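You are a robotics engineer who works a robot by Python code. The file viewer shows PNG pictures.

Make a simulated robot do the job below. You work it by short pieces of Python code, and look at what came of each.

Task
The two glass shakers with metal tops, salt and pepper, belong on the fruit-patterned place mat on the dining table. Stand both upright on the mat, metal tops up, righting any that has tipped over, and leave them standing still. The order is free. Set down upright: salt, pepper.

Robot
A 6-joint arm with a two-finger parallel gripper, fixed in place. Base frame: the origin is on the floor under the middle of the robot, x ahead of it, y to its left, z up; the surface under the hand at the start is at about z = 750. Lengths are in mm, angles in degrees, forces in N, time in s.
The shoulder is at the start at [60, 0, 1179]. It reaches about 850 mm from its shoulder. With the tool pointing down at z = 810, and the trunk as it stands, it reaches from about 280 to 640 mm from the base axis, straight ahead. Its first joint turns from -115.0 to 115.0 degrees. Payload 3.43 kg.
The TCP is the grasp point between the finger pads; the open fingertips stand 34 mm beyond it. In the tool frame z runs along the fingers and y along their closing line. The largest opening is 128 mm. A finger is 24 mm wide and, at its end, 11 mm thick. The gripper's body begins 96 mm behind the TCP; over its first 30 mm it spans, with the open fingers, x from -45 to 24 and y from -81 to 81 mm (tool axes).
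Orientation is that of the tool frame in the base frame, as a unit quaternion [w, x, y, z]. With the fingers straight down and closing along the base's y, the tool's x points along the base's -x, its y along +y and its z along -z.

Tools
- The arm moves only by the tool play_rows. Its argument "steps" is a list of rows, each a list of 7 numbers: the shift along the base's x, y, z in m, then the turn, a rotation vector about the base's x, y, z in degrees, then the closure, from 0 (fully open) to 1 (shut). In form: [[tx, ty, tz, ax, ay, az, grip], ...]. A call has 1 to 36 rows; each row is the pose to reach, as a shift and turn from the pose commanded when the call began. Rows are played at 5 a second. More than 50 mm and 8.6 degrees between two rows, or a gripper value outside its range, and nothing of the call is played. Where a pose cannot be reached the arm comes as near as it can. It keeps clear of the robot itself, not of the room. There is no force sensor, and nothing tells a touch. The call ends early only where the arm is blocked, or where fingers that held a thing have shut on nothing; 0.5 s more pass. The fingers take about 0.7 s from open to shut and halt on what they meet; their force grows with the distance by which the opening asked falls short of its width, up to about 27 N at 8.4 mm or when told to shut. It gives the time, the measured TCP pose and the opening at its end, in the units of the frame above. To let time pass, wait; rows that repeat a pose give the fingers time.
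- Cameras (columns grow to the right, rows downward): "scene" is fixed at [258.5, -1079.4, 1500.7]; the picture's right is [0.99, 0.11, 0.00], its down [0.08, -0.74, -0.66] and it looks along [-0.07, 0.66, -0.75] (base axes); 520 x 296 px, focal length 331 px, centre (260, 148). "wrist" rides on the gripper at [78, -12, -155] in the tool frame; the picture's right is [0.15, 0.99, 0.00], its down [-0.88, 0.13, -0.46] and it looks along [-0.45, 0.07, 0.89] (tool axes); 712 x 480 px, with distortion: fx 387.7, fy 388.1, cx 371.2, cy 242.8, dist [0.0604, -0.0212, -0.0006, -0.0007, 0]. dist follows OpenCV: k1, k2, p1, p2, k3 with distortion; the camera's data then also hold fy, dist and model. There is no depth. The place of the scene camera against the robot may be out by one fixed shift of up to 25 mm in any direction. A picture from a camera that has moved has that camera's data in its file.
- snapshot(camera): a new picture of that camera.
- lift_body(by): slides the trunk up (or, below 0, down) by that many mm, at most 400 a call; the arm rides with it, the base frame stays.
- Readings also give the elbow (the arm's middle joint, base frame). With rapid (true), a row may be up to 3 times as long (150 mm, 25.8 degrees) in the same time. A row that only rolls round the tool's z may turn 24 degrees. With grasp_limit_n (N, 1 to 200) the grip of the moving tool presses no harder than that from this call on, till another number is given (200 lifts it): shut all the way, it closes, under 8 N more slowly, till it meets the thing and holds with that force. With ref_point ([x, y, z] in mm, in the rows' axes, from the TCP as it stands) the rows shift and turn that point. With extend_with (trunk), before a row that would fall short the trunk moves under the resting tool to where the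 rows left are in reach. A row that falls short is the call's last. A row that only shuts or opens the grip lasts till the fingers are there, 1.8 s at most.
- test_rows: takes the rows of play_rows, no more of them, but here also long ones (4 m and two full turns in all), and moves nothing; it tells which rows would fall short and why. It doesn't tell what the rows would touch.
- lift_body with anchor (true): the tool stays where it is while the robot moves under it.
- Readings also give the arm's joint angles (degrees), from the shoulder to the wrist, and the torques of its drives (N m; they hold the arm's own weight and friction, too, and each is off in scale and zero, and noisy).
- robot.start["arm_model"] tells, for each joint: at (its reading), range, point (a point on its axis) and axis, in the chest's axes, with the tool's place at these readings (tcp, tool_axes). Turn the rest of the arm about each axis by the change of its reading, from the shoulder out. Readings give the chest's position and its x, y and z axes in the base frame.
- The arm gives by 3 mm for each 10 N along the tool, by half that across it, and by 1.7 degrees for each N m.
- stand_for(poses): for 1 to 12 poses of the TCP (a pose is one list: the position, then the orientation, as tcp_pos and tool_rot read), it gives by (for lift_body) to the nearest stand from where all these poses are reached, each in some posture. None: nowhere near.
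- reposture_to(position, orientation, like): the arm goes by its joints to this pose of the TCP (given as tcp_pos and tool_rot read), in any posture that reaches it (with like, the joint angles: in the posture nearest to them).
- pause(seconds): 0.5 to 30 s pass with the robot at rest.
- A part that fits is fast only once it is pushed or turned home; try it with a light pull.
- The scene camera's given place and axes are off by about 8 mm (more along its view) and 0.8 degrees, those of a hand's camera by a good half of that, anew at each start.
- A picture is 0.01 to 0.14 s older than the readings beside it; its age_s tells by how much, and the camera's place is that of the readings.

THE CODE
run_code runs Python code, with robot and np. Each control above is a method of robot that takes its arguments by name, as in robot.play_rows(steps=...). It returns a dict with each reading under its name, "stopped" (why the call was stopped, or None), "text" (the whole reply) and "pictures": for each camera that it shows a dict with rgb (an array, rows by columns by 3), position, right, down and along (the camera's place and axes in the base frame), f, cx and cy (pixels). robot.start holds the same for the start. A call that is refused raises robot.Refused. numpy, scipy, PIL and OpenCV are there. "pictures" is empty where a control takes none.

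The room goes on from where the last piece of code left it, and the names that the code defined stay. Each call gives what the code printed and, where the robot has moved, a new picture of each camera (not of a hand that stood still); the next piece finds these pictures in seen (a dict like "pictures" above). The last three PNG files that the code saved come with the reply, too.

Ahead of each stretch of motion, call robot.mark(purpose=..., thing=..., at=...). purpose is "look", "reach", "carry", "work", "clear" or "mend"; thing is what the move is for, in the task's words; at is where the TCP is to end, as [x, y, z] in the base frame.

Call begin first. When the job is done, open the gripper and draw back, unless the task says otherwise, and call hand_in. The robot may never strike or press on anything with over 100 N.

Request:
begin()

```text
The code runs in /workdir/runs/start0.
t: 0.0
tcp_pos: [-77.6, -428.7, 1119.6]
tool_rot: [0.001, 0.0, 1.0, -0.001]
gripper_width: 127.9
joint angles: [107.8, 23.8, 0.0, 85.1, 0.0, 71.1, -107.8]
joint torques: [-0.06, -9.02, 0.26, -5.8, 0.0, 0.0, 0.11]
elbow: [12.5, -143.6, 1438.9]
trunk travel left (down, up): [-859.0, 131.0]
chest position: [0.0, -0.1, 1178.5]
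chest axes: [[1.0, 0.0, 0.0], [0.0, 1.0, 0.0], [0.0, 0.0, 1.0]]
at 0 s; pictures: scene, wrist
```

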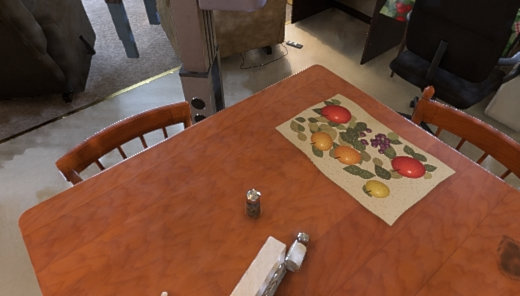

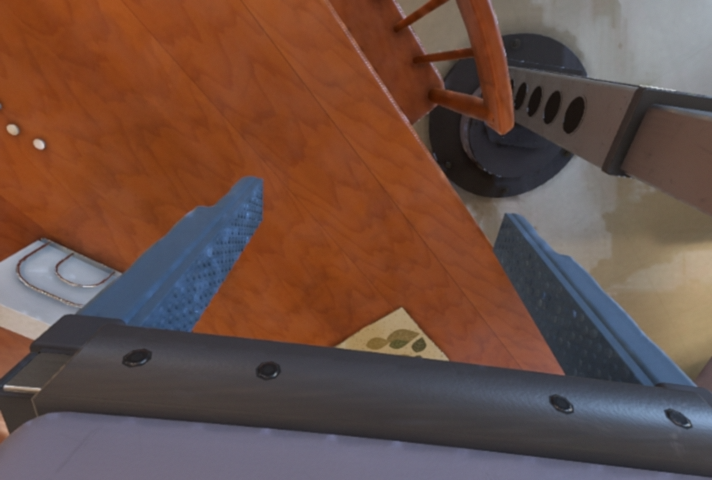

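```python
import cv2, json
from PIL import Image
S=robot.start
for k,v in S.items():
    if k!='pictures': print(k,v)
for c,p in S['pictures'].items():
    print(c,{k:v for k,v in p.items() if k!='rgb'})
im=S['pictures']['scene']['rgb']
Image.fromarray(im).resize((1560,888),Image.BICUBIC).save('s.png')
Image.fromarray(im[170:296,210:340]).resize((1040,1008),Image.BICUBIC).save('s2.png')
```

```text
stopped None
text t: 0.0
tcp_pos: [-77.6, -428.7, 1119.6]
tool_rot: [0.001, 0.0, 1.0, -0.001]
gripper_width: 127.9
joint angles: [107.8, 23.8, 0.0, 85.1, 0.0, 71.1, -107.8]
joint torques: [-0.06, -9.02, 0.26, -5.8, 0.0, 0.0, 0.11]
elbow: [12.5, -143.6, 1438.9]
trunk travel left (down, up): [-859.0, 131.0]
chest position: [0.0, -0.1, 1178.5]
chest axes: [[1.0, 0.0, 0.0], [0.0, 1.0, 0.0], [0.0, 0.0, 1.0]]
t 0.0
tcp_pos [-77.6, -428.7, 1119.6]
tool_rot [0.001, 0.0, 1.0, -0.001]
gripper_width 127.9
joint angles [107.8, 23.8, 0.0, 85.1, 0.0, 71.1, -107.8]
joint torques [-0.06, -9.02, 0.26, -5.8, 0.0, 0.0, 0.11]
elbow [12.5, -143.6, 1438.9]
trunk travel left (down, up) [-859.0, 131.0]
chest position [0.0, -0.1, 1178.5]
chest axes [[1.0, 0.0, 0.0], [0.0, 1.0, 0.0], [0.0, 0.0, 1.0]]
arm_model {'at': [107.8, 23.79, 0.0, 85.07, -0.01, 71.13, -107.8], 'range': [[-112.0, 112.0], [-18.0, 155.0], [0.0, 0.0], [2.0, 147.0], [-164.0, 164.0], [-115.0, 115.0], [-172.0, 172.0]], 'point': [[60.0, 0.0, -100.0], [60.0, 0.0, 0.0], [49.0, -34.2, 81.5], [13.6, -144.6, 257.6], [-17.9, -242.7, 259.4], [-77.5, -428.3, 192.8], [-77.5, -428.3, 122.8]], 'axis': [[0.0, 0.0, -1.0], [0.9521, -0.3057, 0.0], [0.0, 0.0, 0.0], [0.9521, -0.3057, 0.0], [-0.2893, -0.901, -0.3234], [0.9521, -0.3057, -0.0001], [-0.0001, 0.0, -1.0]], 'slides': [False, False, False, False, False, False, False], 'tcp': [-77.6, -428.3, -58.2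], 'tool_axes': [[-1.0, 0.0001, 0.0001], [0.0001, 1.0, 0.0], [-0.0001, 0.0, -1.0]]}
scene {'position': array([  258.5, -1079.4,  1500.7]), 'right': array([0.9939, 0.1101, 0.    ]), 'down': array([ 0.0824, -0.7437, -0.6634]), 'along': array([-0.0731,  0.6593, -0.7483]), 'f': 330.9, 'cx': 260.0, 'cy': 148.0, 'age_s': 0.138}
wrist {'position': array([-155. , -440.5, 1275.5]), 'right': array([-1.460e-01,  9.892e-01, -7.000e-04]), 'down': array([0.8806, 0.1304, 0.4555]), 'along': array([ 0.4507,  0.0659, -0.8902]), 'f': 387.7, 'cx': 371.2, 'cy': 242.8, 'fy': 388.1, 'dist': array([ 0.0604, -0.0212, -0.0006, -0.0007,  0.    ]), 'model': 'radial', 'age_s': 0.112}
at 0 s; pictures: s.png, s2.png
```

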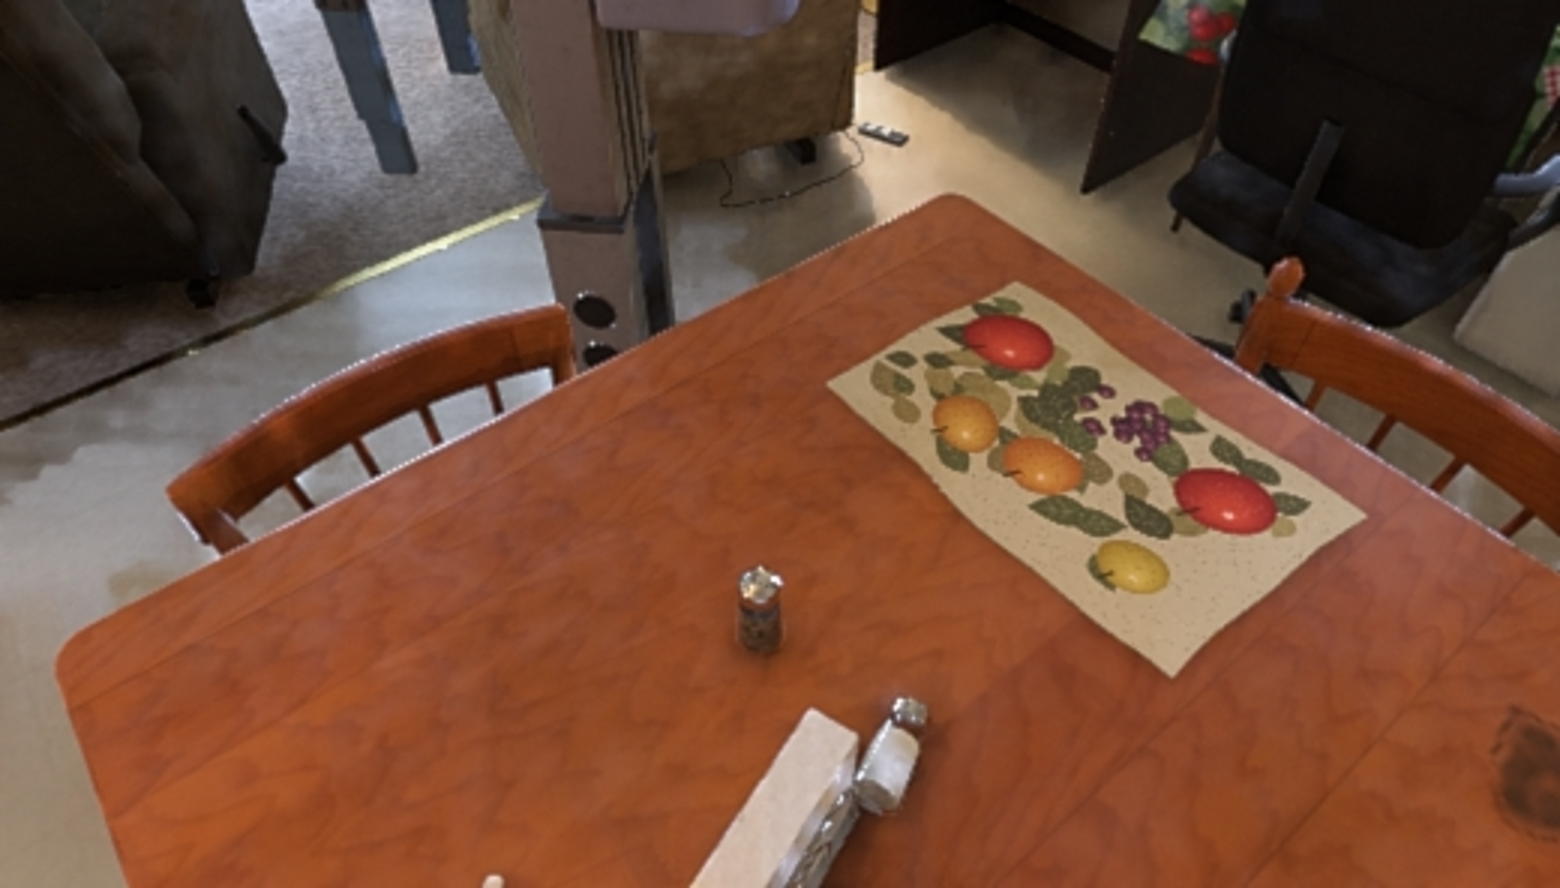

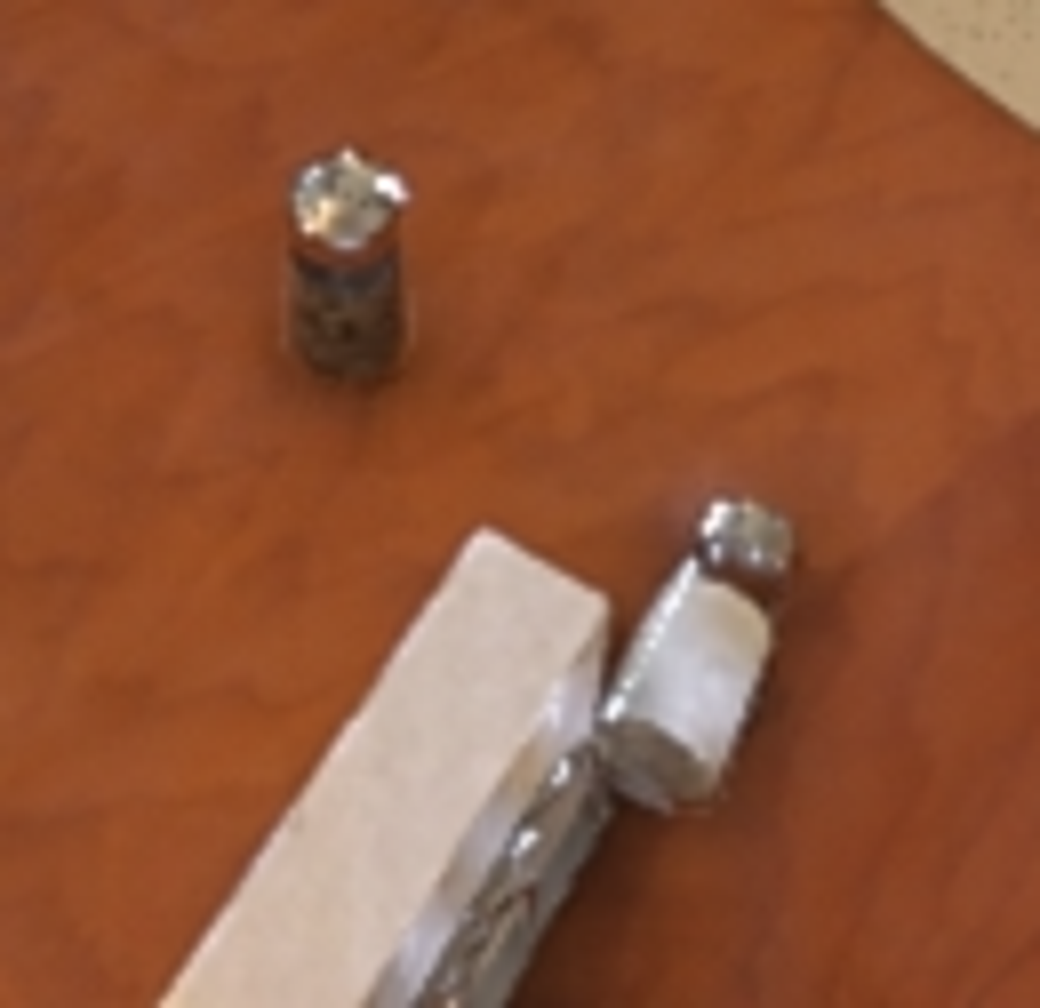

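```python
from scipy.spatial.transform import Rotation as Rot, Slerp
def ray(p,u,v):
    if 'dist' in p:
        K=np.array([[p['f'],0,p['cx']],[0,p.get('fy',p['f']),p['cy']],[0,0,1]])
        x,y=cv2.undistortPoints(np.array([[[u,v]]],float),K,np.array(p['dist'],float))[0,0]
    else:
        x,y=(u-p['cx'])/p['f'],(v-p['cy'])/p['f']
    d=x*np.array(p['right'])+y*np.array(p['down'])+np.array(p['along'])
    return np.array(p['position'],float),d/np.linalg.norm(d)
def onz(p,u,v,z):
    o,d=ray(p,u,v); return o+d*(z-o[2])/d[2]
def proj(p,X):
    X=np.atleast_2d(np.array(X,float))-np.array(p['position'])
    C=np.stack([X@np.array(p['right']),X@np.array(p['down']),X@np.array(p['along'])],1)
    K=np.array([[p['f'],0,p['cx']],[0,p.get('fy',p['f']),p['cy']],[0,0,1]])
    return cv2.projectPoints(C,np.zeros(3),np.zeros(3),K,np.array(p.get('dist',np.zeros(5)),float))[0][:,0]
def tri(rs):
    A=np.zeros((3,3));b=np.zeros(3)
    for o,d in rs:
        M=np.eye(3)-np.outer(d,d);A+=M;b+=M@o
    X=np.linalg.solve(A,b)
    return X,[round(float(np.linalg.norm(np.cross(X-o,d))),1) for o,d in rs]
np.set_printoptions(precision=1,suppress=True)
sc=S['pictures']['scene'];w0=S['pictures']['wrist']
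for n,(u,v),z in [('matA',(828/3,385/3),750),('matB',(1016/3,282/3),750),('matC',(1366/3,517/3),750),('matD',(1173/3,677/3),750),
   ('pep base',(210+348/8,170+335/8),750),('pep top',(210+348/8,170+198/8),835),('salt base',(210+655/8,170+765/8),771),('salt top',(210+750/8,170+520/8),768),
   ('nap1',(210+485/8,170+528/8),850),('nap2',(210+607/8,170+598/8),850),('tablecorner',(950/3,190/3),750)]:
    print(n,onz(sc,u,v,z))
print(onz(w0,402,307,750), tri([ray(w0,402,307),ray(sc,828/3,385/3)]))
print(tri([ray(w0,39,144),ray(sc,493/3,882/3)]),tri([ray(w0,13,129),ray(sc,493/3,882/3)]))
Image.fromarray(w0['rgb']).resize((1424,960),Image.BICUBIC).save('w.png')
```

```text
matA [ 226.8 -328.7  750. ]
matB [ 434.1 -133.1  750. ]
matC [ 747.9 -448.8  750. ]
matD [ 540.6 -640.7  750. ]
pep base [ 192.8 -639.5  750. ]
pep top [ 194.5 -642.9  835. ]
salt base [ 297.  -778.7  771. ]
salt top [ 322.  -699.6  768. ]
nap1 [ 244.9 -752.2  850. ]
nap2 [ 278.3 -768.3  850. ]
tablecorner [357.1  47.4 750. ]
[ 221.9 -333.5  750. ] (array([ 225.1, -331.5,  749.5]), [2.9, 2.9])
(array([  28.4, -859.4,  745.4]), [5.7, 5.7]) (array([  20.3, -869. ,  757.3]), [7.5, 7.5])
at 0 s; pictures: w.png
```

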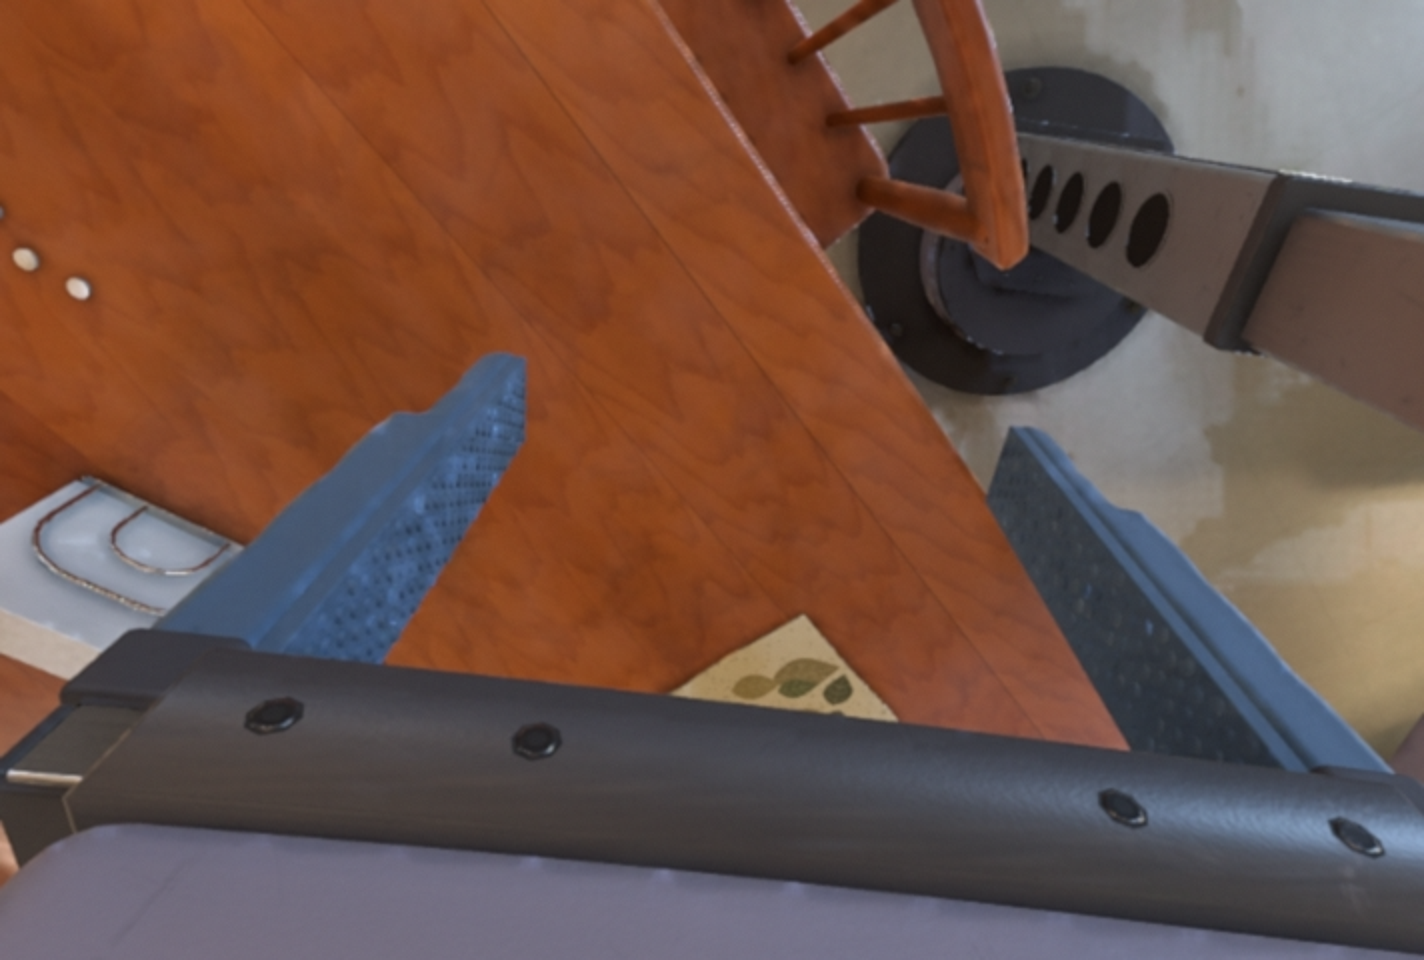

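```python
from scipy.optimize import least_squares
AM=S['arm_model']
def fk(q,cz=1178.5,pts=False):
    R=np.eye(3);t=np.zeros(3);P=[]
    for i in range(7):
        p=np.array(AM['point'][i]);P.append(R@p+t+[0,0,cz])
        if i==2: continue
        Ri=Rot.from_rotvec(np.radians(q[i]-AM['at'][i])*np.array(AM['axis'][i])).as_matrix()
        t=t+R@(p-Ri@p);R=R@Ri
    pos=R@np.array(AM['tcp'])+t+[0,0,cz];Rt=R@np.array(AM['tool_axes']).T
    return (pos,Rt,P) if pts else (pos,Rt)
idx=[0,1,3,4,5,6]
lo=np.array([AM['range'][i][0] for i in idx],float);hi=np.array([AM['range'][i][1] for i in idx],float);lo[2]=13.3
def ik(pos,R,cz,q0):
    def f(x):
        q=np.zeros(7);q[idx]=x
        p,Rt=fk(q,cz)
        return np.r_[p-pos,300*Rot.from_matrix(Rt@R.T).as_rotvec()]
    r=least_squares(f,np.clip(np.array(q0,float)[idx],lo+.1,hi-.1),bounds=(lo,hi))
    q=np.zeros(7);q[idx]=r.x
    return q,np.linalg.norm(r.fun)
def ori(head,tilt):
    # tool x (camera side) toward heading; tilt>0: fingers lean toward heading (camera above)
    h=np.array([np.cos(np.radians(head)),np.sin(np.radians(head)),0]);t=np.radians(tilt)
    z=h*np.sin(t)+np.array([0,0,-1])*np.cos(t);x=h*np.cos(t)+np.array([0,0,1])*np.sin(t)
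    return np.stack([x,np.cross(z,x),z],1)
def quat(R):
    x,y,z,w=Rot.from_matrix(R).as_quat();return [w,x,y,z]
def Rq(q): return Rot.from_quat([q[1],q[2],q[3],q[0]]).as_matrix()
q0=S['joint angles']
print('chair',tri([ray(w0,505,131),ray(sc,563/3,305/3)]))
for uv in [(600/3,27/3),(760/3,33/3),(795/3,15/3)]:
    print([onz(sc,*uv,z) for z in (1050,1000,950,900)])
for cz in (1178,1050,1000,950):
    print(cz)
    print(' pep',ik(np.array([193,-640,805]),ori(-105,45),cz,q0))
    print(' pep place',ik(np.array([560,-420,805]),ori(-65,45),cz,q0))
    for hd,tl in[(-108,60),(-100,55),(-100,60),(-95,55)]:
        print(' salt',hd,tl,ik(np.array([317,-715,782]),ori(hd,tl),cz,[60,60,0,40,40,50,-150]))
    for hd in(-130,-100,-70):
        print(' salt place',hd,ik(np.array([400,-330,820]),ori(hd,-30),cz,q0))
```

```text
chair (array([ -79.1, -257.6,  770.5]), [2.1, 2.1])
[array([ -17.8, -166. , 1050. ]), array([ -48.5,  -64.7, 1000. ]), array([-79.1,  36.6, 950. ]), array([-109.8,  138. ,  900. ])]
[array([ 137.4, -161.1, 1050. ]), array([ 124. ,  -59.3, 1000. ]), array([110.6,  42.6, 950. ]), array([ 97.1, 144.5, 900. ])]
[array([ 167. , -120.3, 1050. ]), array([ 156.9,  -13.9, 1000. ]), array([146.7,  92.6, 950. ]), array([136.6, 199. , 900. ])]
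1178
 pep (array([ 69.1,  77.3,   0. ,  67.2, -97.8,  24.7, -54.3]), np.float64(3.3293401852809893e-13))
 pep place (array([  31.4,   76.7,    0. ,   68.7, -102.1,   23.6,  -51.7]), np.float64(2.7553536847995295e-13))
 salt -108 60 (array([ 58.8, 107.8,   0. ,  13.3, -79.5,  37.7, -74.5]), np.float64(49.53604352293308))
 salt -100 55 (array([ 61.1, 106.8,   0. ,  13.3, -72.1,  30.3, -86.5]), np.float64(34.14331877478675))
 salt -100 60 (array([ 60.4, 108.5,   0. ,  13.3, -83.5,  31.2, -75.8]), np.float64(33.57154330186239))
 salt -95 55 (array([ 62.3, 107.1,   0. ,  13.3, -72.7,  26. , -89.4]), np.float64(25.846751608041732))
 salt place -130 (array([  58.7,   67.8,    0. ,   75.1,   36.1,   53.5, -134.7]), np.float64(2.654861063044288e-13))
 salt place -100 (array([  54.9,   78.5,    0. ,   51. ,   21.6,   73.8, -145.4]), np.float64(5.470799103486557e-12))
 salt place -70 (array([  49.5,   96.7,    0. ,   13.3,   10.2,   98.1, -160.6]), np.float64(1.4064688601180582))
1050
 pep (array([ 69.1,  57.5,   0. ,  79.5, -81.3,  24.8, -72.5]), np.float64(2.9915301650868246e-13))
 pep place (array([ 31.4,  56.9,   0. ,  80.8, -84.1,  23.2, -71.3]), np.float64(7.175081699126282e-12))
 salt -108 60 (array([ 57.8,  96.7,   0. ,  13.3, -67.5,  44.9, -90.1]), np.float64(13.120958009686642))
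 salt -100 55 (array([  60.3,   92. ,    0. ,   19.5,  -60. ,   37.2, -100.5]), np.float64(5.512592777399951e-13))
 salt -100 60 (array([ 59.5,  89.2,   0. ,  28.9, -76.9,  35.3, -82.8]), np.float64(6.969158516579885e-13))
 salt -95 55 (array([ 61.7,  84.1,   0. ,  35.5, -70.5,  28.5, -91.3]), np.float64(5.105619657711599e-13))
 salt place -130 (array([  58.7,   50. ,    0. ,   81.9,   32.2,   62.6, -127.5]), np.float64(3.29868441500461e-13))
 salt place -100 (array([  54.9,   60.9,    0. ,   60.2,   21. ,   81.7, -142.2]), np.float64(3.2825278533569024e-13))
 salt place -70 (array([  49.5,   71.7,    0. ,   38.6,   10.2,   98. , -160.6]), np.float64(5.330611975864396e-11))
1000
 pep (array([ 69.1,  51.1,   0. ,  80.9, -71.1,  26. , -83.7]), np.float64(1.4625564961546844e-13))
 pep place (array([ 31.4,  50.5,   0. ,  82.2, -72.9,  24.2, -83.5]), np.float64(2.284474988475501e-13))
 salt -108 60 (array([ 57.6,  92.1,   0. ,  13.3, -63.4,  47.8, -95.9]), np.float64(4.959120172645939))
 salt -100 55 (array([ 60.3,  80.3,   0. ,  33.3, -62.5,  36.2, -97.4]), np.float64(1.00949422268341e-12))
 salt -100 60 (array([ 59.5,  79.2,   0. ,  39.3, -77.5,  35.2, -82.1]), np.float64(6.0024154555111e-12))
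 salt -95 55 (array([ 61.7,  75.7,   0. ,  42.7, -68.4,  28.9, -93.7]), np.float64(2.494026626158069e-11))
 salt place -130 (array([  58.7,   44.5,    0. ,   81.5,   30.8,   67.7, -124.1]), np.float64(1.4212198722566014e-13))
 salt place -100 (array([  54.9,   56. ,    0. ,   59.6,   20.8,   86.8, -140.3]), np.float64(2.403802418558411e-13))
 salt place -70 (array([  49.5,   67.4,    0. ,   37.6,   10.4,  103.2, -159.7]), np.float64(2.807139442567339e-13))
950
 pep (array([ 69.1,  45.5,   0. ,  80.7, -60.8,  28.4, -95.4]), np.float64(7.857430685802659e-12))
 pep place (array([ 31.4,  44.8,   0. ,  82. , -61.4,  26.5, -96.1]), np.float64(3.7457810582812504e-13))
 salt -108 60 (array([  57.5,   87.3,    0. ,   13.3,  -59.8,   50.7, -101.4]), np.float64(0.2970100290293642))
 salt -100 55 (array([  60.3,   73.4,    0. ,   37.4,  -59.2,   37.5, -101.4]), np.float64(3.100611443824562e-11))
 salt -100 60 (array([ 59.5,  72.1,   0. ,  43.8, -73.9,  35.8, -86.5]), np.float64(2.9845368618542806e-13))
 salt -95 55 (array([  61.7,   69.3,    0. ,   45.7,  -62.9,   30.4, -100. ]), np.float64(1.8339638317752888e-13))
 salt place -130 (array([  58.7,   39.9,    0. ,   79.4,   29.6,   73.5, -120.5]), np.float64(2.926594366533785e-13))
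 salt place -100 (array([  54.9,   52.3,    0. ,   56.9,   20.7,   92.8, -138. ]), np.float64(2.1665684707514704e-13))
 salt place -70 (array([  49.5,   65.2,    0. ,   32.3,   10.8,  110.5, -158.2]), np.float64(1.365866734129229e-12))
at 0 s; pictures: none, as the robot has not moved
```

```python
from scipy.interpolate import PchipInterpolator
cmd={'p':np.array(S['tcp_pos'],float),'R':Rq(S['tool_rot']),'g':0.0}
def mkrows(way,vmax=38,wmax=6.5,nmin=3):
    P=[cmd['p']]+[np.array(w[0],float) for w in way];Rs=[cmd['R']]+[w[1] for w in way];G=[cmd['g']]+[w[2] for w in way]
    d=[max(np.linalg.norm(P[i+1]-P[i])/vmax,np.degrees(Rot.from_matrix(Rs[i+1]@Rs[i].T).magnitude())/wmax,abs(G[i+1]-G[i])/0.3,1e-2) for i in range(len(way))]
    s=np.r_[0,np.cumsum(d)];L=s[-1]
    n=max(nmin,int(np.ceil(L+2.5)))
    k=np.arange(n)+0.5;v=np.minimum(1,np.minimum(k/2.0,(n-k)/3.0));u=np.cumsum(v)/v.sum()*L;u[-1]=L
    u=np.clip(u,0,L)
    pp=PchipInterpolator(s,np.array(P))(u);rr=Slerp(s,Rot.from_matrix(np.array(Rs)))(u);gg=np.interp(u,s,G)
    rows=[list(map(float,np.r_[(pp[i]-cmd['p'])/1000,np.degrees((rr[i]*Rot.from_matrix(cmd['R']).inv()).as_rotvec()),gg[i]])) for i in range(n)]
    return rows,pp,rr
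def show(r): print({k:r[k] for k in ('stopped','t','tcp_pos','tool_rot','gripper_width','joint angles','joint torques','chest position','elbow') if k in r})
def go(way,vmax=38,wmax=6.5,nmin=3,**kw):
    global last
    rows,pp,rr=mkrows(way,vmax,wmax,nmin)
    last=robot.play_rows(steps=rows,**kw)
    cmd.update(p=np.array(way[-1][0],float),R=way[-1][1],g=way[-1][2])
    print(last['text']);print('err',np.array(last['tcp_pos'])-cmd['p'],np.degrees(Rot.from_matrix(Rq(last['tool_rot'])@cmd['R'].T).as_rotvec()))
    return last
robot.mark(purpose='reach',thing='pepper shaker',at=[193,-640,808])
r=robot.lift_body(by=-165);print(r['text'])
cmd['p']=cmd['p']+[0,0,-165]
way=[([203,-585,925],ori(-100,33),0.25)]
rows,pp,rr=mkrows(way)
t=robot.test_rows(steps=rows);print(t['text'])
print(len(rows))
if r['stopped'] is None and abs(r['tcp_pos'][2]-cmd['p'][2])<5:
    go(way)
```

```text
t: 2.6
tcp_pos: [-77.0, -427.7, 955.4]
tool_rot: [0.001, 0.0, 1.0, -0.001]
gripper_width: 127.9
joint angles: [107.8, 23.8, 0.0, 85.1, 0.0, 71.1, -107.8]
joint torques: [0.02, -8.57, -0.16, -5.63, -0.02, -0.1, 0.09]
elbow: [13.0, -143.1, 1272.2]
trunk travel left (down, up): [-694.0, 296.0]
chest position: [-0.2, 0.2, 1014.5]
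chest axes: [[1.0, 0.0, 0.0], [0.0, 1.0, 0.0], [0.0, 0.0, 1.0]]
every row is in reach
16
t: 6.0
tcp_pos: [204.3, -586.7, 925.1]
tool_rot: [-0.22, -0.616, 0.734, -0.181]
gripper_width: 96.1
joint angles: [69.5, 34.1, 0.0, 82.6, -27.7, 37.5, -131.1]
joint torques: [-0.11, -10.98, -0.03, -5.96, -0.55, -0.57, 0.12]
elbow: [130.9, -182.7, 1237.2]
joints allow a turn about the tool's z of: [300.0, -40.0]
trunk travel left (down, up): [-694.0, 296.0]
chest position: [-0.2, 0.2, 1014.5]
chest axes: [[1.0, 0.0, 0.0], [0.0, 1.0, 0.0], [0.0, 0.0, 1.0]]
err [ 1.3 -1.7  0.1] [-0.1  0.3 -0.1]
at 6 s; pictures: scene, wrist
```

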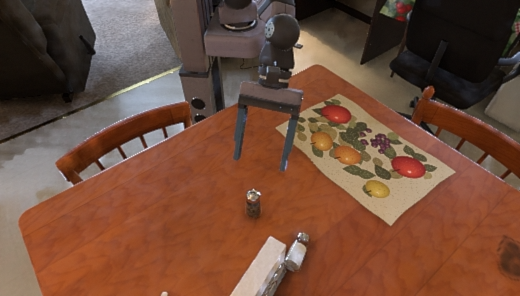

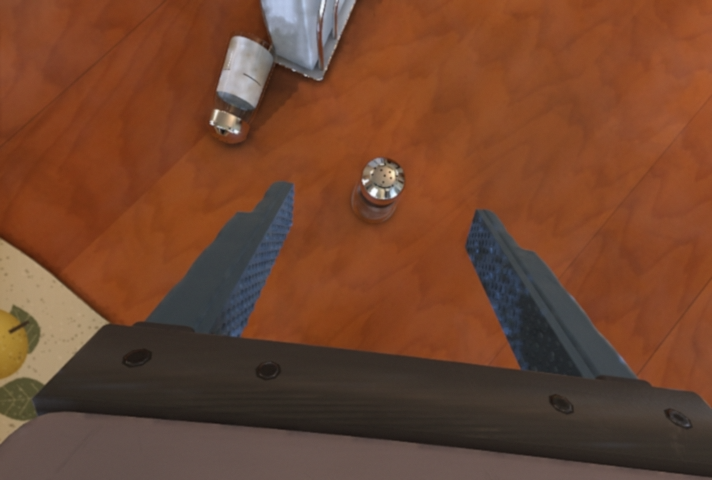

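```python
w1=seen['wrist'];s1=seen['scene'];r1=last
print({k:v for k,v in w1.items() if k!='rgb'})
def crop(p,x0,y0,x1,y1,k,name,pts=None,lines=None):
    im=cv2.resize(p['rgb'][y0:y1,x0:x1],None,fx=k,fy=k,interpolation=cv2.INTER_CUBIC).copy()
    if pts is not None:
        for u,v in pts: cv2.circle(im,(int(round((u-x0)*k)),int(round((v-y0)*k))),2,(0,255,0),-1)
    if lines is not None:
        for L in lines: cv2.polylines(im,[np.round((np.array(L)-[x0,y0])*k).astype(np.int32)],False,(0,255,0),1)
    Image.fromarray(im).save(name)
crop(w1,190,0,370,160,6,'a.png');crop(w1,330,140,430,240,10,'b.png');crop(s1,190,0,340,230,5,'c.png')
```

```text
{'position': array([ 220.2, -570.1, 1097.3]), 'right': array([-1. ,  0.1,  0.1]), 'down': array([ 0. ,  1. , -0.1]), 'along': array([-0.1, -0.1, -1. ]), 'f': 387.7, 'cx': 371.2, 'cy': 242.8, 'fy': 388.1, 'dist': array([ 0.1, -0. , -0. , -0. ,  0. ]), 'model': 'radial', 'age_s': 0.128}
at 6 s; pictures: a.png, b.png, c.png
```

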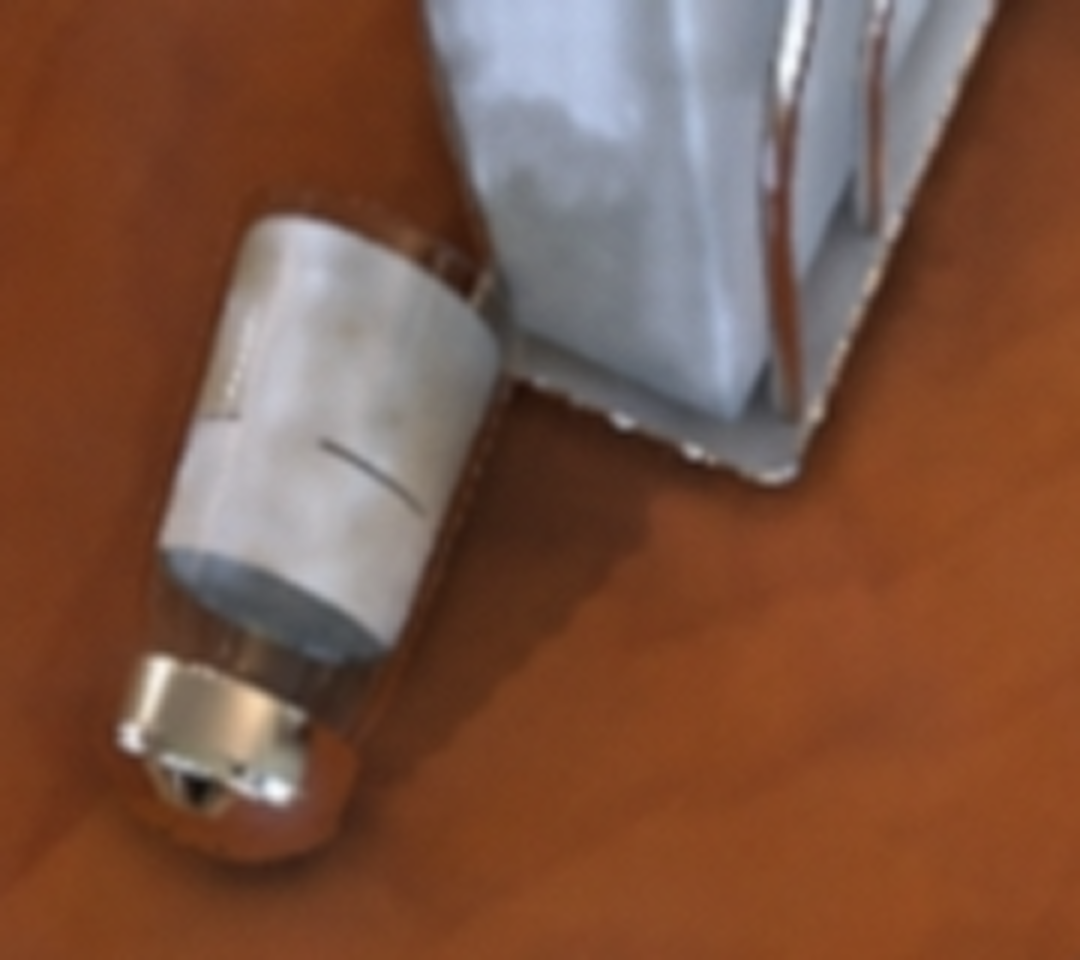

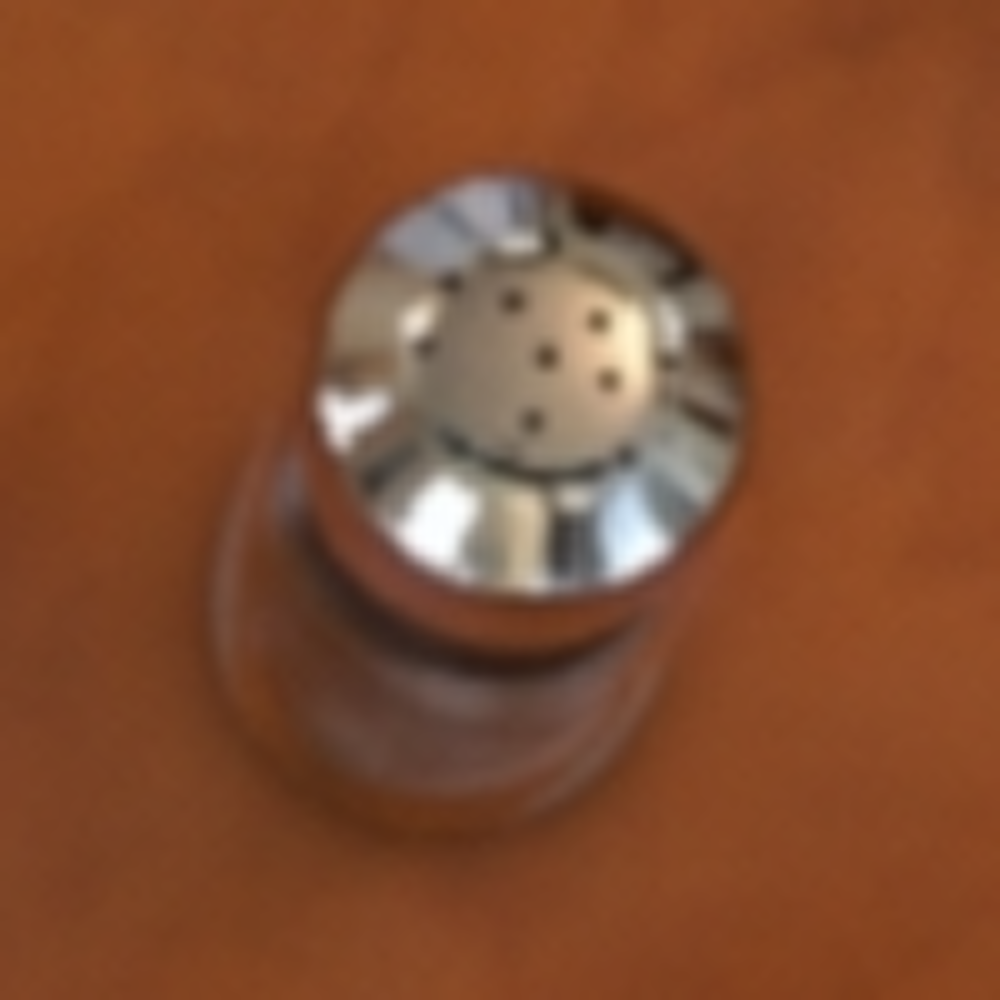

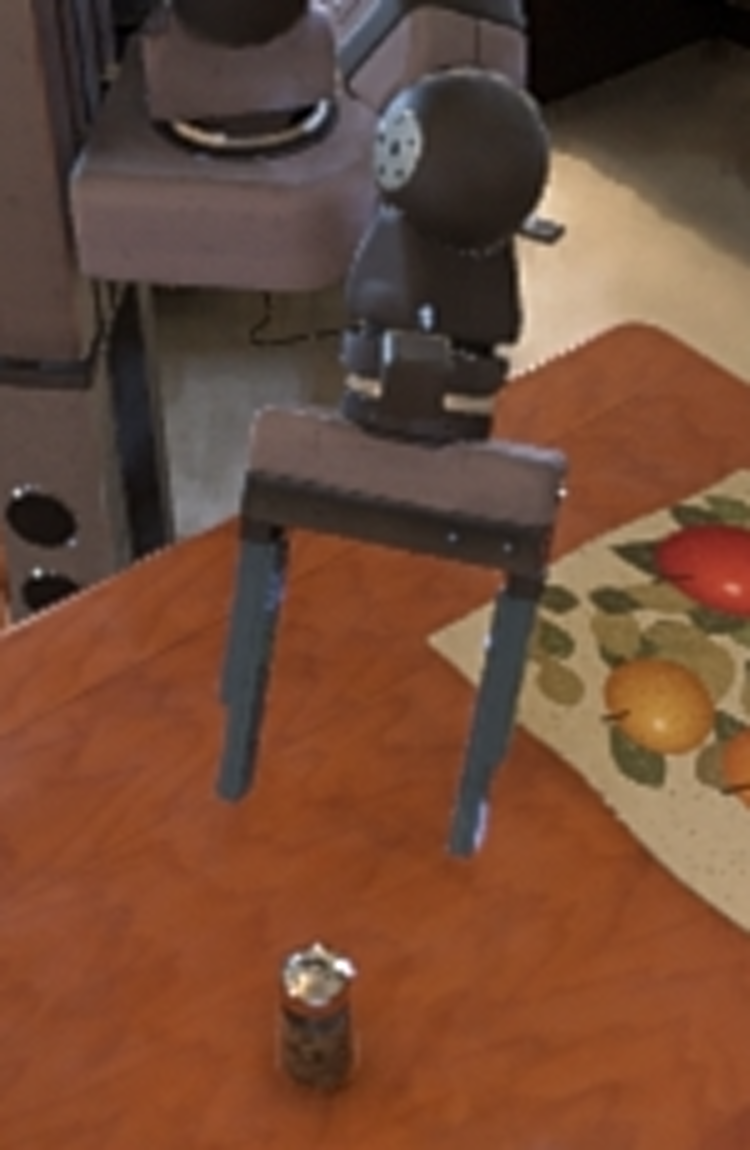

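```python
def tips(r,xs=(12,0,-12)):
    R=Rq(r['tool_rot']);p=np.array(r['tcp_pos']);w=r['gripper_width']/2
    return np.array([p+R@np.array([x,s*w,34]) for s in(-1,1) for x in xs])
print(proj(w1,tips(r1)));print(proj(w0,tips(S)));print((proj(s1,tips(r1))-[190,0])*5)
print('pep top',tri([ray(w1,330+54.3,140+35.7),ray(s1,190+317/5,972/5)]))
print('pep base',onz(w1,330+44.3,140+59.5,750),onz(w1,330+21,140+59.5,750),onz(w1,330+67.5,140+59.5,750))
for z in (825,830,835,840,845): print(z,onz(w1,330+54.3,140+35.7,z),np.linalg.norm(onz(w1,330+31,140+38,z-6)-onz(w1,330+75.5,140+38,z-6)))
print('salt cap tip',tri([ray(w1,190+215/6,812/6),ray(sc,210+750/8,170+520/8)]))
for n,uv,z in [('cap tip',(215,812),767),('fill top',(278,605),769),('base',(385,285),771),('baseL',(245,200),771),('baseR',(520,350),771),('tray corner',(785,485),753),('tray l',(520,378),753),('tray far',(995,0),753),('nap corner',(735,418),754),('nap l',(510,325),754)]:
    print(n,onz(w1,190+uv[0]/6,uv[1]/6,z))
for z in (820,840,860,880,900):
    print(z,onz(sc,210+485/8,170+528/8,z),onz(sc,210+607/8,170+598/8,z),onz(w1,190+425/6,0,z),onz(w1,190+675/6,0,z))
crop(w1,230,160,550,280,4,'a.png',pts=proj(w1,tips(r1)))
```

```text
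[[280.6 178. ]
 [279.7 200.3]
 [278.9 221.4]
 [467.  204. ]
 [461.1 224.9]
 [455.6 244.7]]
[[248.7 171.3]
 [248.7 193.9]
 [248.7 215.3]
 [496.5 206.3]
 [489.9 227. ]
 [483.6 246.6]]
[[434.6 864.5]
 [439.4 856.4]
 [444.1 848.5]
 [233.6 817.1]
 [241.3 809.8]
 [248.7 802.8]]
pep top (array([ 189.5, -641.4,  835. ]), [4.6, 4.6])
pep base [ 184.  -642.7  750. ] [ 205.2 -643.5  750. ] [ 162.6 -641.9  750. ]
825 [ 183.6 -644.1  825. ] 32.989771535429966
830 [ 184.3 -642.8  830. ] 32.39706992681643
835 [ 184.9 -641.4  835. ] 31.804368318202865
840 [ 185.6 -640.1  840. ] 31.21166670958933
845 [ 186.3 -638.7  845. ] 30.6189651009758
salt cap tip (array([ 316.1, -698.9,  763.1]), [6.4, 6.4])
cap tip [ 308.6 -698.2  767. ]
fill top [ 298.6 -727.2  769. ]
base [ 281.9 -772.9  771. ]
baseL [ 300.6 -785.   771. ]
baseR [ 263.5 -763.5  771. ]
tray corner [ 227.2 -753.3  753. ]
tray l [ 266.  -769.8  753. ]
tray far [ 191.2 -830.2  753. ]
nap corner [ 234.2 -763.2  754. ]
nap l [ 267.  -777.4  754. ]
820 [ 244.3 -737.1  820. ] [ 279.2 -754.   820. ] [ 266.4 -778.2  820. ] [ 236.4 -778.9  820. ]
840 [ 244.7 -747.1  840. ] [ 278.6 -763.5  840. ] [ 263.1 -763.2  840. ] [ 235.2 -763.9  840. ]
860 [ 245.1 -757.2  860. ] [ 278.  -773.1  860. ] [ 259.8 -748.2  860. ] [ 234.  -748.8  860. ]
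880 [ 245.6 -767.2  880. ] [ 277.4 -782.7  880. ] [ 256.4 -733.2  880. ] [ 232.9 -733.7  880. ]
900 [ 246.  -777.3  900. ] [ 276.8 -792.2  900. ] [ 253.1 -718.2  900. ] [ 231.7 -718.7  900. ]
at 6 s; pictures: a.png
```

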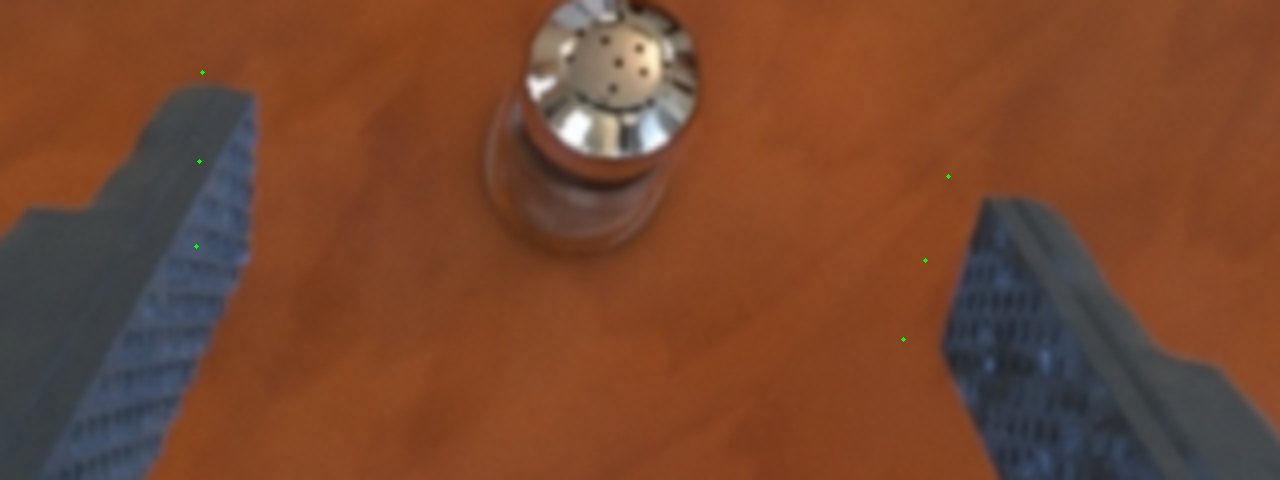

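```python
def ortho(p,x0,x1,y0,y1,z=750,res=1.0):
    xs=np.arange(x0,x1,res);ys=np.arange(y1,y0,-res)
    X,Y=np.meshgrid(xs,ys);P=np.stack([X.ravel(),Y.ravel(),np.full(X.size,z)],1)
    Xc=P-np.array(p['position']);x=Xc@p['right']/(Xc@p['along']);y=Xc@p['down']/(Xc@p['along'])
    k1,k2,p1,p2,k3=p.get('dist',np.zeros(5));r2=x*x+y*y;f=1+k1*r2+k2*r2*r2
    xd=x*f+2*p1*x*y+p2*(r2+2*x*x);yd=y*f+p1*(r2+2*y*y)+2*p2*x*y
    u=(xd*p['f']+p['cx']-0.5);v=(yd*p.get('fy',p['f'])+p['cy']-0.5);u[r2>1.6]=-10
    return cv2.remap(p['rgb'],u.reshape(X.shape).astype(np.float32),v.reshape(X.shape).astype(np.float32),cv2.INTER_CUBIC)
o=[ortho(p,-150,550,-950,-250) for p in (w0,w1,sc)]
Image.fromarray(np.hstack(o)).save('a.png')
crop(w0,220,160,550,290,4,'b.png',pts=proj(w0,tips(S)))
crop(s1,220,130,310,190,12,'c.png',pts=proj(s1,tips(r1)))
```

```text
at 6 s; pictures: b.png, c.png
```

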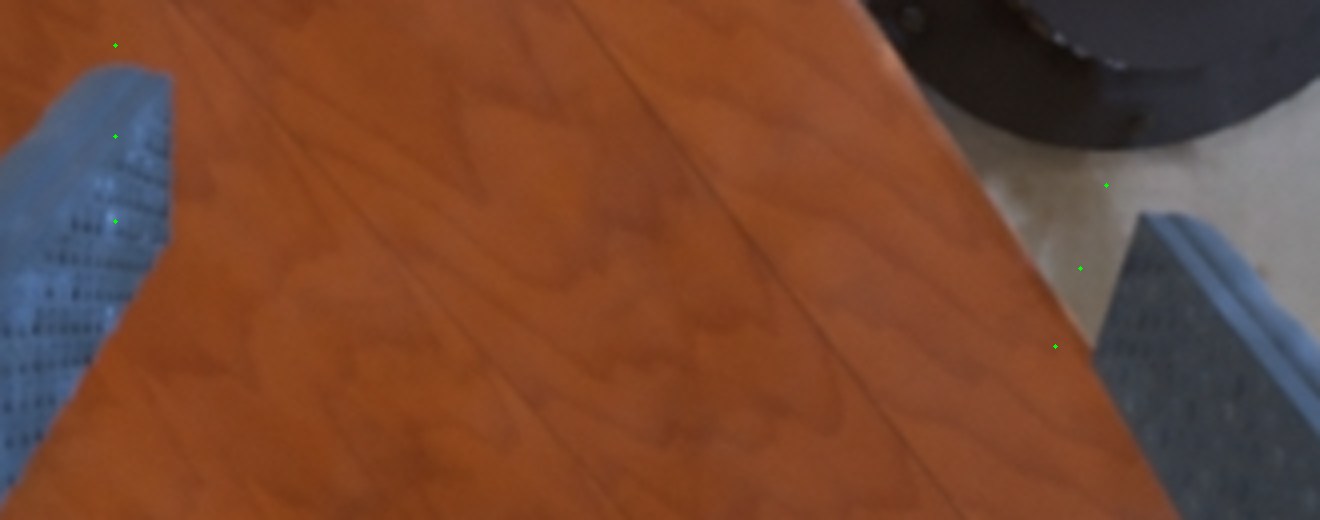

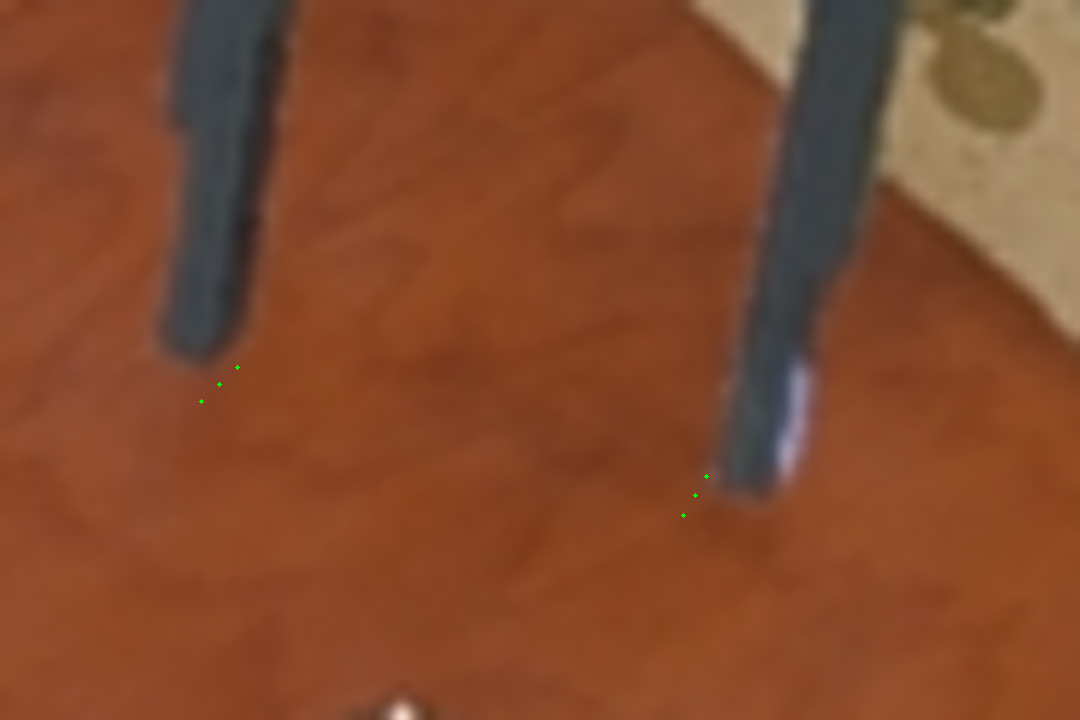

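View /workdir/runs/start0/a.png

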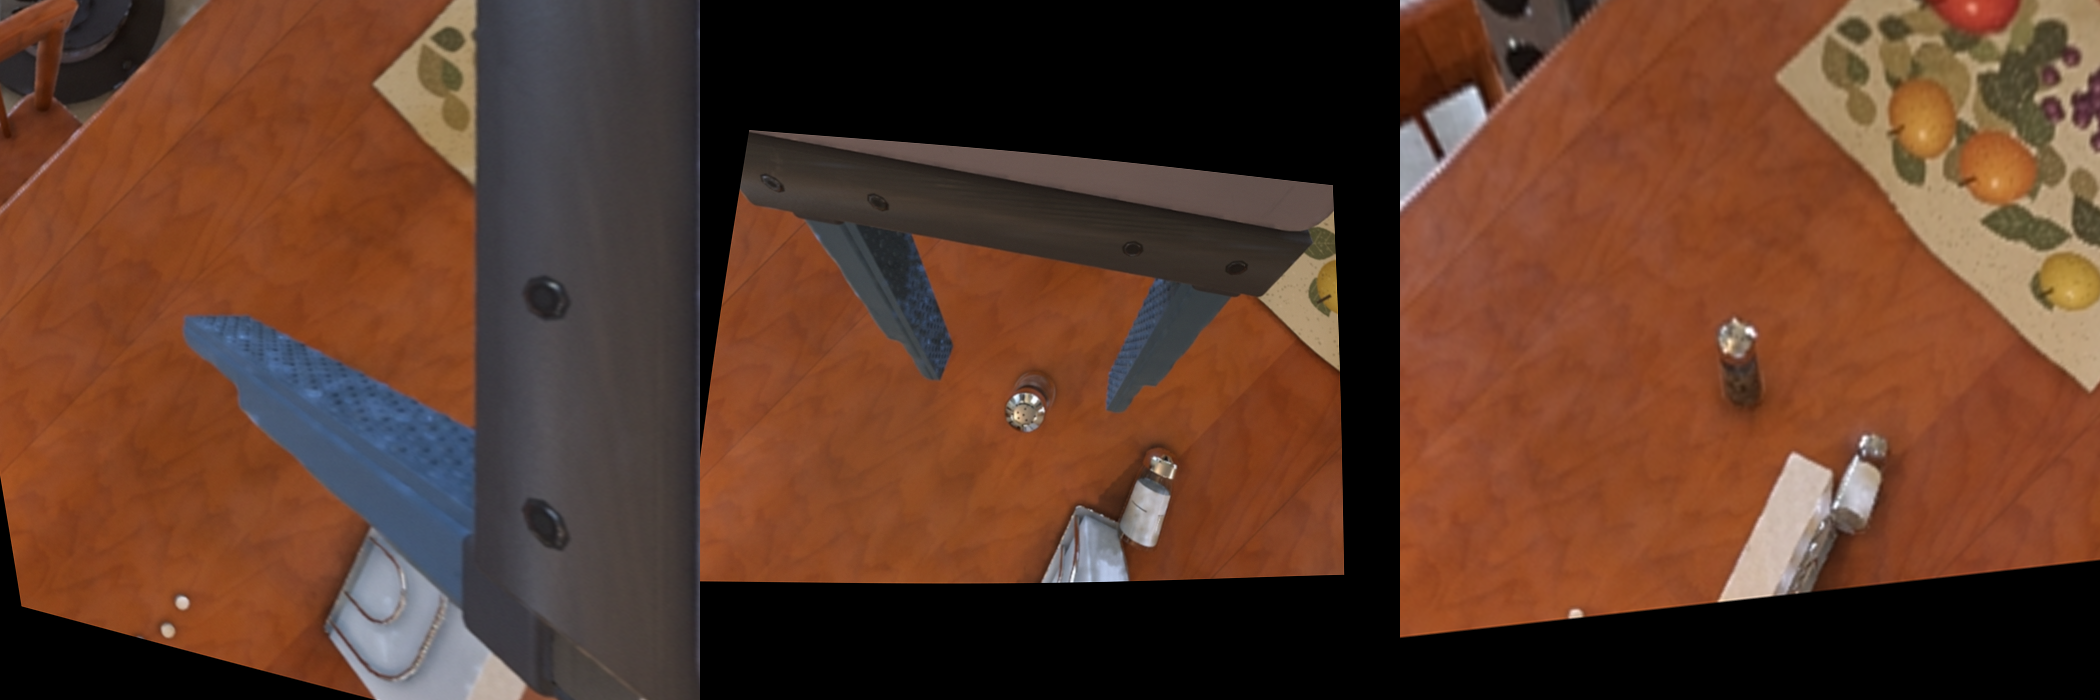

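```python
def hp(im):
    g=im[...,0].astype(np.float32)+im[...,1]
    return cv2.GaussianBlur(g,(0,0),1.6)-cv2.GaussianBlur(g,(0,0),8)
def woodmask(im):
    f=im.astype(float);return ((f[...,0]>1.35*f[...,2])&(f[...,0]>95)).astype(np.uint8)
def matches(pa,pb,box=(-200,800,-950,-100),h=26,sr=20,thr=0.6,step=25):
    x0,x1,y0,y1=box
    A=ortho(pa,*box);B=ortho(pb,*box);a=hp(A);b=hp(B)
    k=np.ones((13,13),np.uint8);ma=cv2.erode(woodmask(A),k);mb=cv2.erode(woodmask(B),k);out=[]
    for i in range(h+sr,A.shape[0]-h-sr,step):
        for j in range(h+sr,A.shape[1]-h-sr,step):
            if ma[i-h:i+h,j-h:j+h].mean()<0.99 or mb[i-h:i+h,j-h:j+h].mean()<0.97: continue
            c=cv2.matchTemplate(b[i-h-sr:i+h+sr,j-h-sr:j+h+sr],a[i-h:i+h,j-h:j+h],cv2.TM_CCOEFF_NORMED)
            ii,jj=np.unravel_index(c.argmax(),c.shape)
            if c.max()<thr or min(ii,jj)==0 or max(ii,jj)==2*sr: continue
            di=0.5*(c[ii-1,jj]-c[ii+1,jj])/(c[ii-1,jj]-2*c[ii,jj]+c[ii+1,jj]);dj=0.5*(c[ii,jj-1]-c[ii,jj+1])/(c[ii,jj-1]-2*c[ii,jj]+c[ii,jj+1])
            Pa=np.array([x0+j,y1-i,750.]);Pb=Pa+[jj+dj-sr,-(ii+di-sr),0]
            out.append((proj(pa,Pa)[0],proj(pb,Pb)[0],Pa,Pb-Pa,c.max()))
    return out
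M={}
for n,(pa,pb) in {'w0w1':(w0,w1),'w1sc':(w1,sc),'w0sc':(w0,sc)}.items():
    M[n]=(pa,pb,matches(pa,pb));m=M[n][2];print(n,len(m))
    for e in m[::max(1,len(m)//10)]: print('  ',e[2],e[3],round(float(e[4]),2))
```

```text
w0w1 73
   [ -79. -496.  750.] [-2.  -9.1  0. ] 0.86
   [ 196. -546.  750.] [ -5.7 -10.    0. ] 0.93
   [ 246. -571.  750.] [-6.  -9.3  0. ] 0.89
   [ -29. -621.  750.] [-4.2 -9.6  0. ] 0.98
   [  21. -646.  750.] [-4.2 -8.8  0. ] 0.92
   [  46. -671.  750.] [-4.2 -8.9  0. ] 0.97
   [  46. -696.  750.] [-4.4 -8.8  0. ] 0.94
   [  46. -721.  750.] [-4.5 -9.1  0. ] 0.94
   [  -4. -746.  750.] [-3.9 -8.9  0. ] 0.97
   [ -79. -771.  750.] [-3.8 -9.1  0. ] 0.98
   [  96. -771.  750.] [-4.7 -8.7  0. ] 0.94
w1sc 98
   [ -79. -521.  750.] [-3.7  8.7  0. ] 0.92
   [ -29. -596.  750.] [-1.7  3.8  0. ] 0.94
   [ -54. -646.  750.] [-2.9  2.2  0. ] 0.95
   [ -29. -671.  750.] [-1.7  0.9  0. ] 0.82
   [-104. -696.  750.] [-5.5  0.3  0. ] 0.96
   [ 121. -696.  750.] [ 5.9 -1.   0. ] 0.79
   [  46. -721.  750.] [ 2.4 -2.1  0. ] 0.89
   [ -79. -746.  750.] [-4.6 -2.9  0. ] 0.91
   [ 146. -746.  750.] [ 5.9 -4.1  0. ] 0.93
   [  46. -771.  750.] [ 1.4 -4.9  0. ] 0.87
   [ -54. -796.  750.] [-3.7 -6.   0. ] 0.68
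w0sc 237
   [ 246. -146.  750.] [ 6.7 12.2  0. ] 0.92
   [ 196. -271.  750.] [4.3 7.6 0. ] 0.92
   [  -4. -371.  750.] [-3.9  5.   0. ] 0.88
   [  21. -421.  750.] [-3.6  1.6  0. ] 0.92
   [ 246. -446.  750.] [ 5.7 -0.2  0. ] 0.91
   [  21. -496.  750.] [-3.7 -1.8  0. ] 0.9
   [ 171. -521.  750.] [ 2.9 -2.1  0. ] 0.89
   [-104. -596.  750.] [-8.8 -4.7  0. ] 0.86
   [  -4. -671.  750.] [-4.6 -9.5  0. ] 0.84
   [  -4. -746.  750.] [ -4.7 -11.9   0. ] 0.94
   [  71. -796.  750.] [ -2.1 -14.7   0. ] 0.84
at 6 s; pictures: none, as the robot has not moved
```

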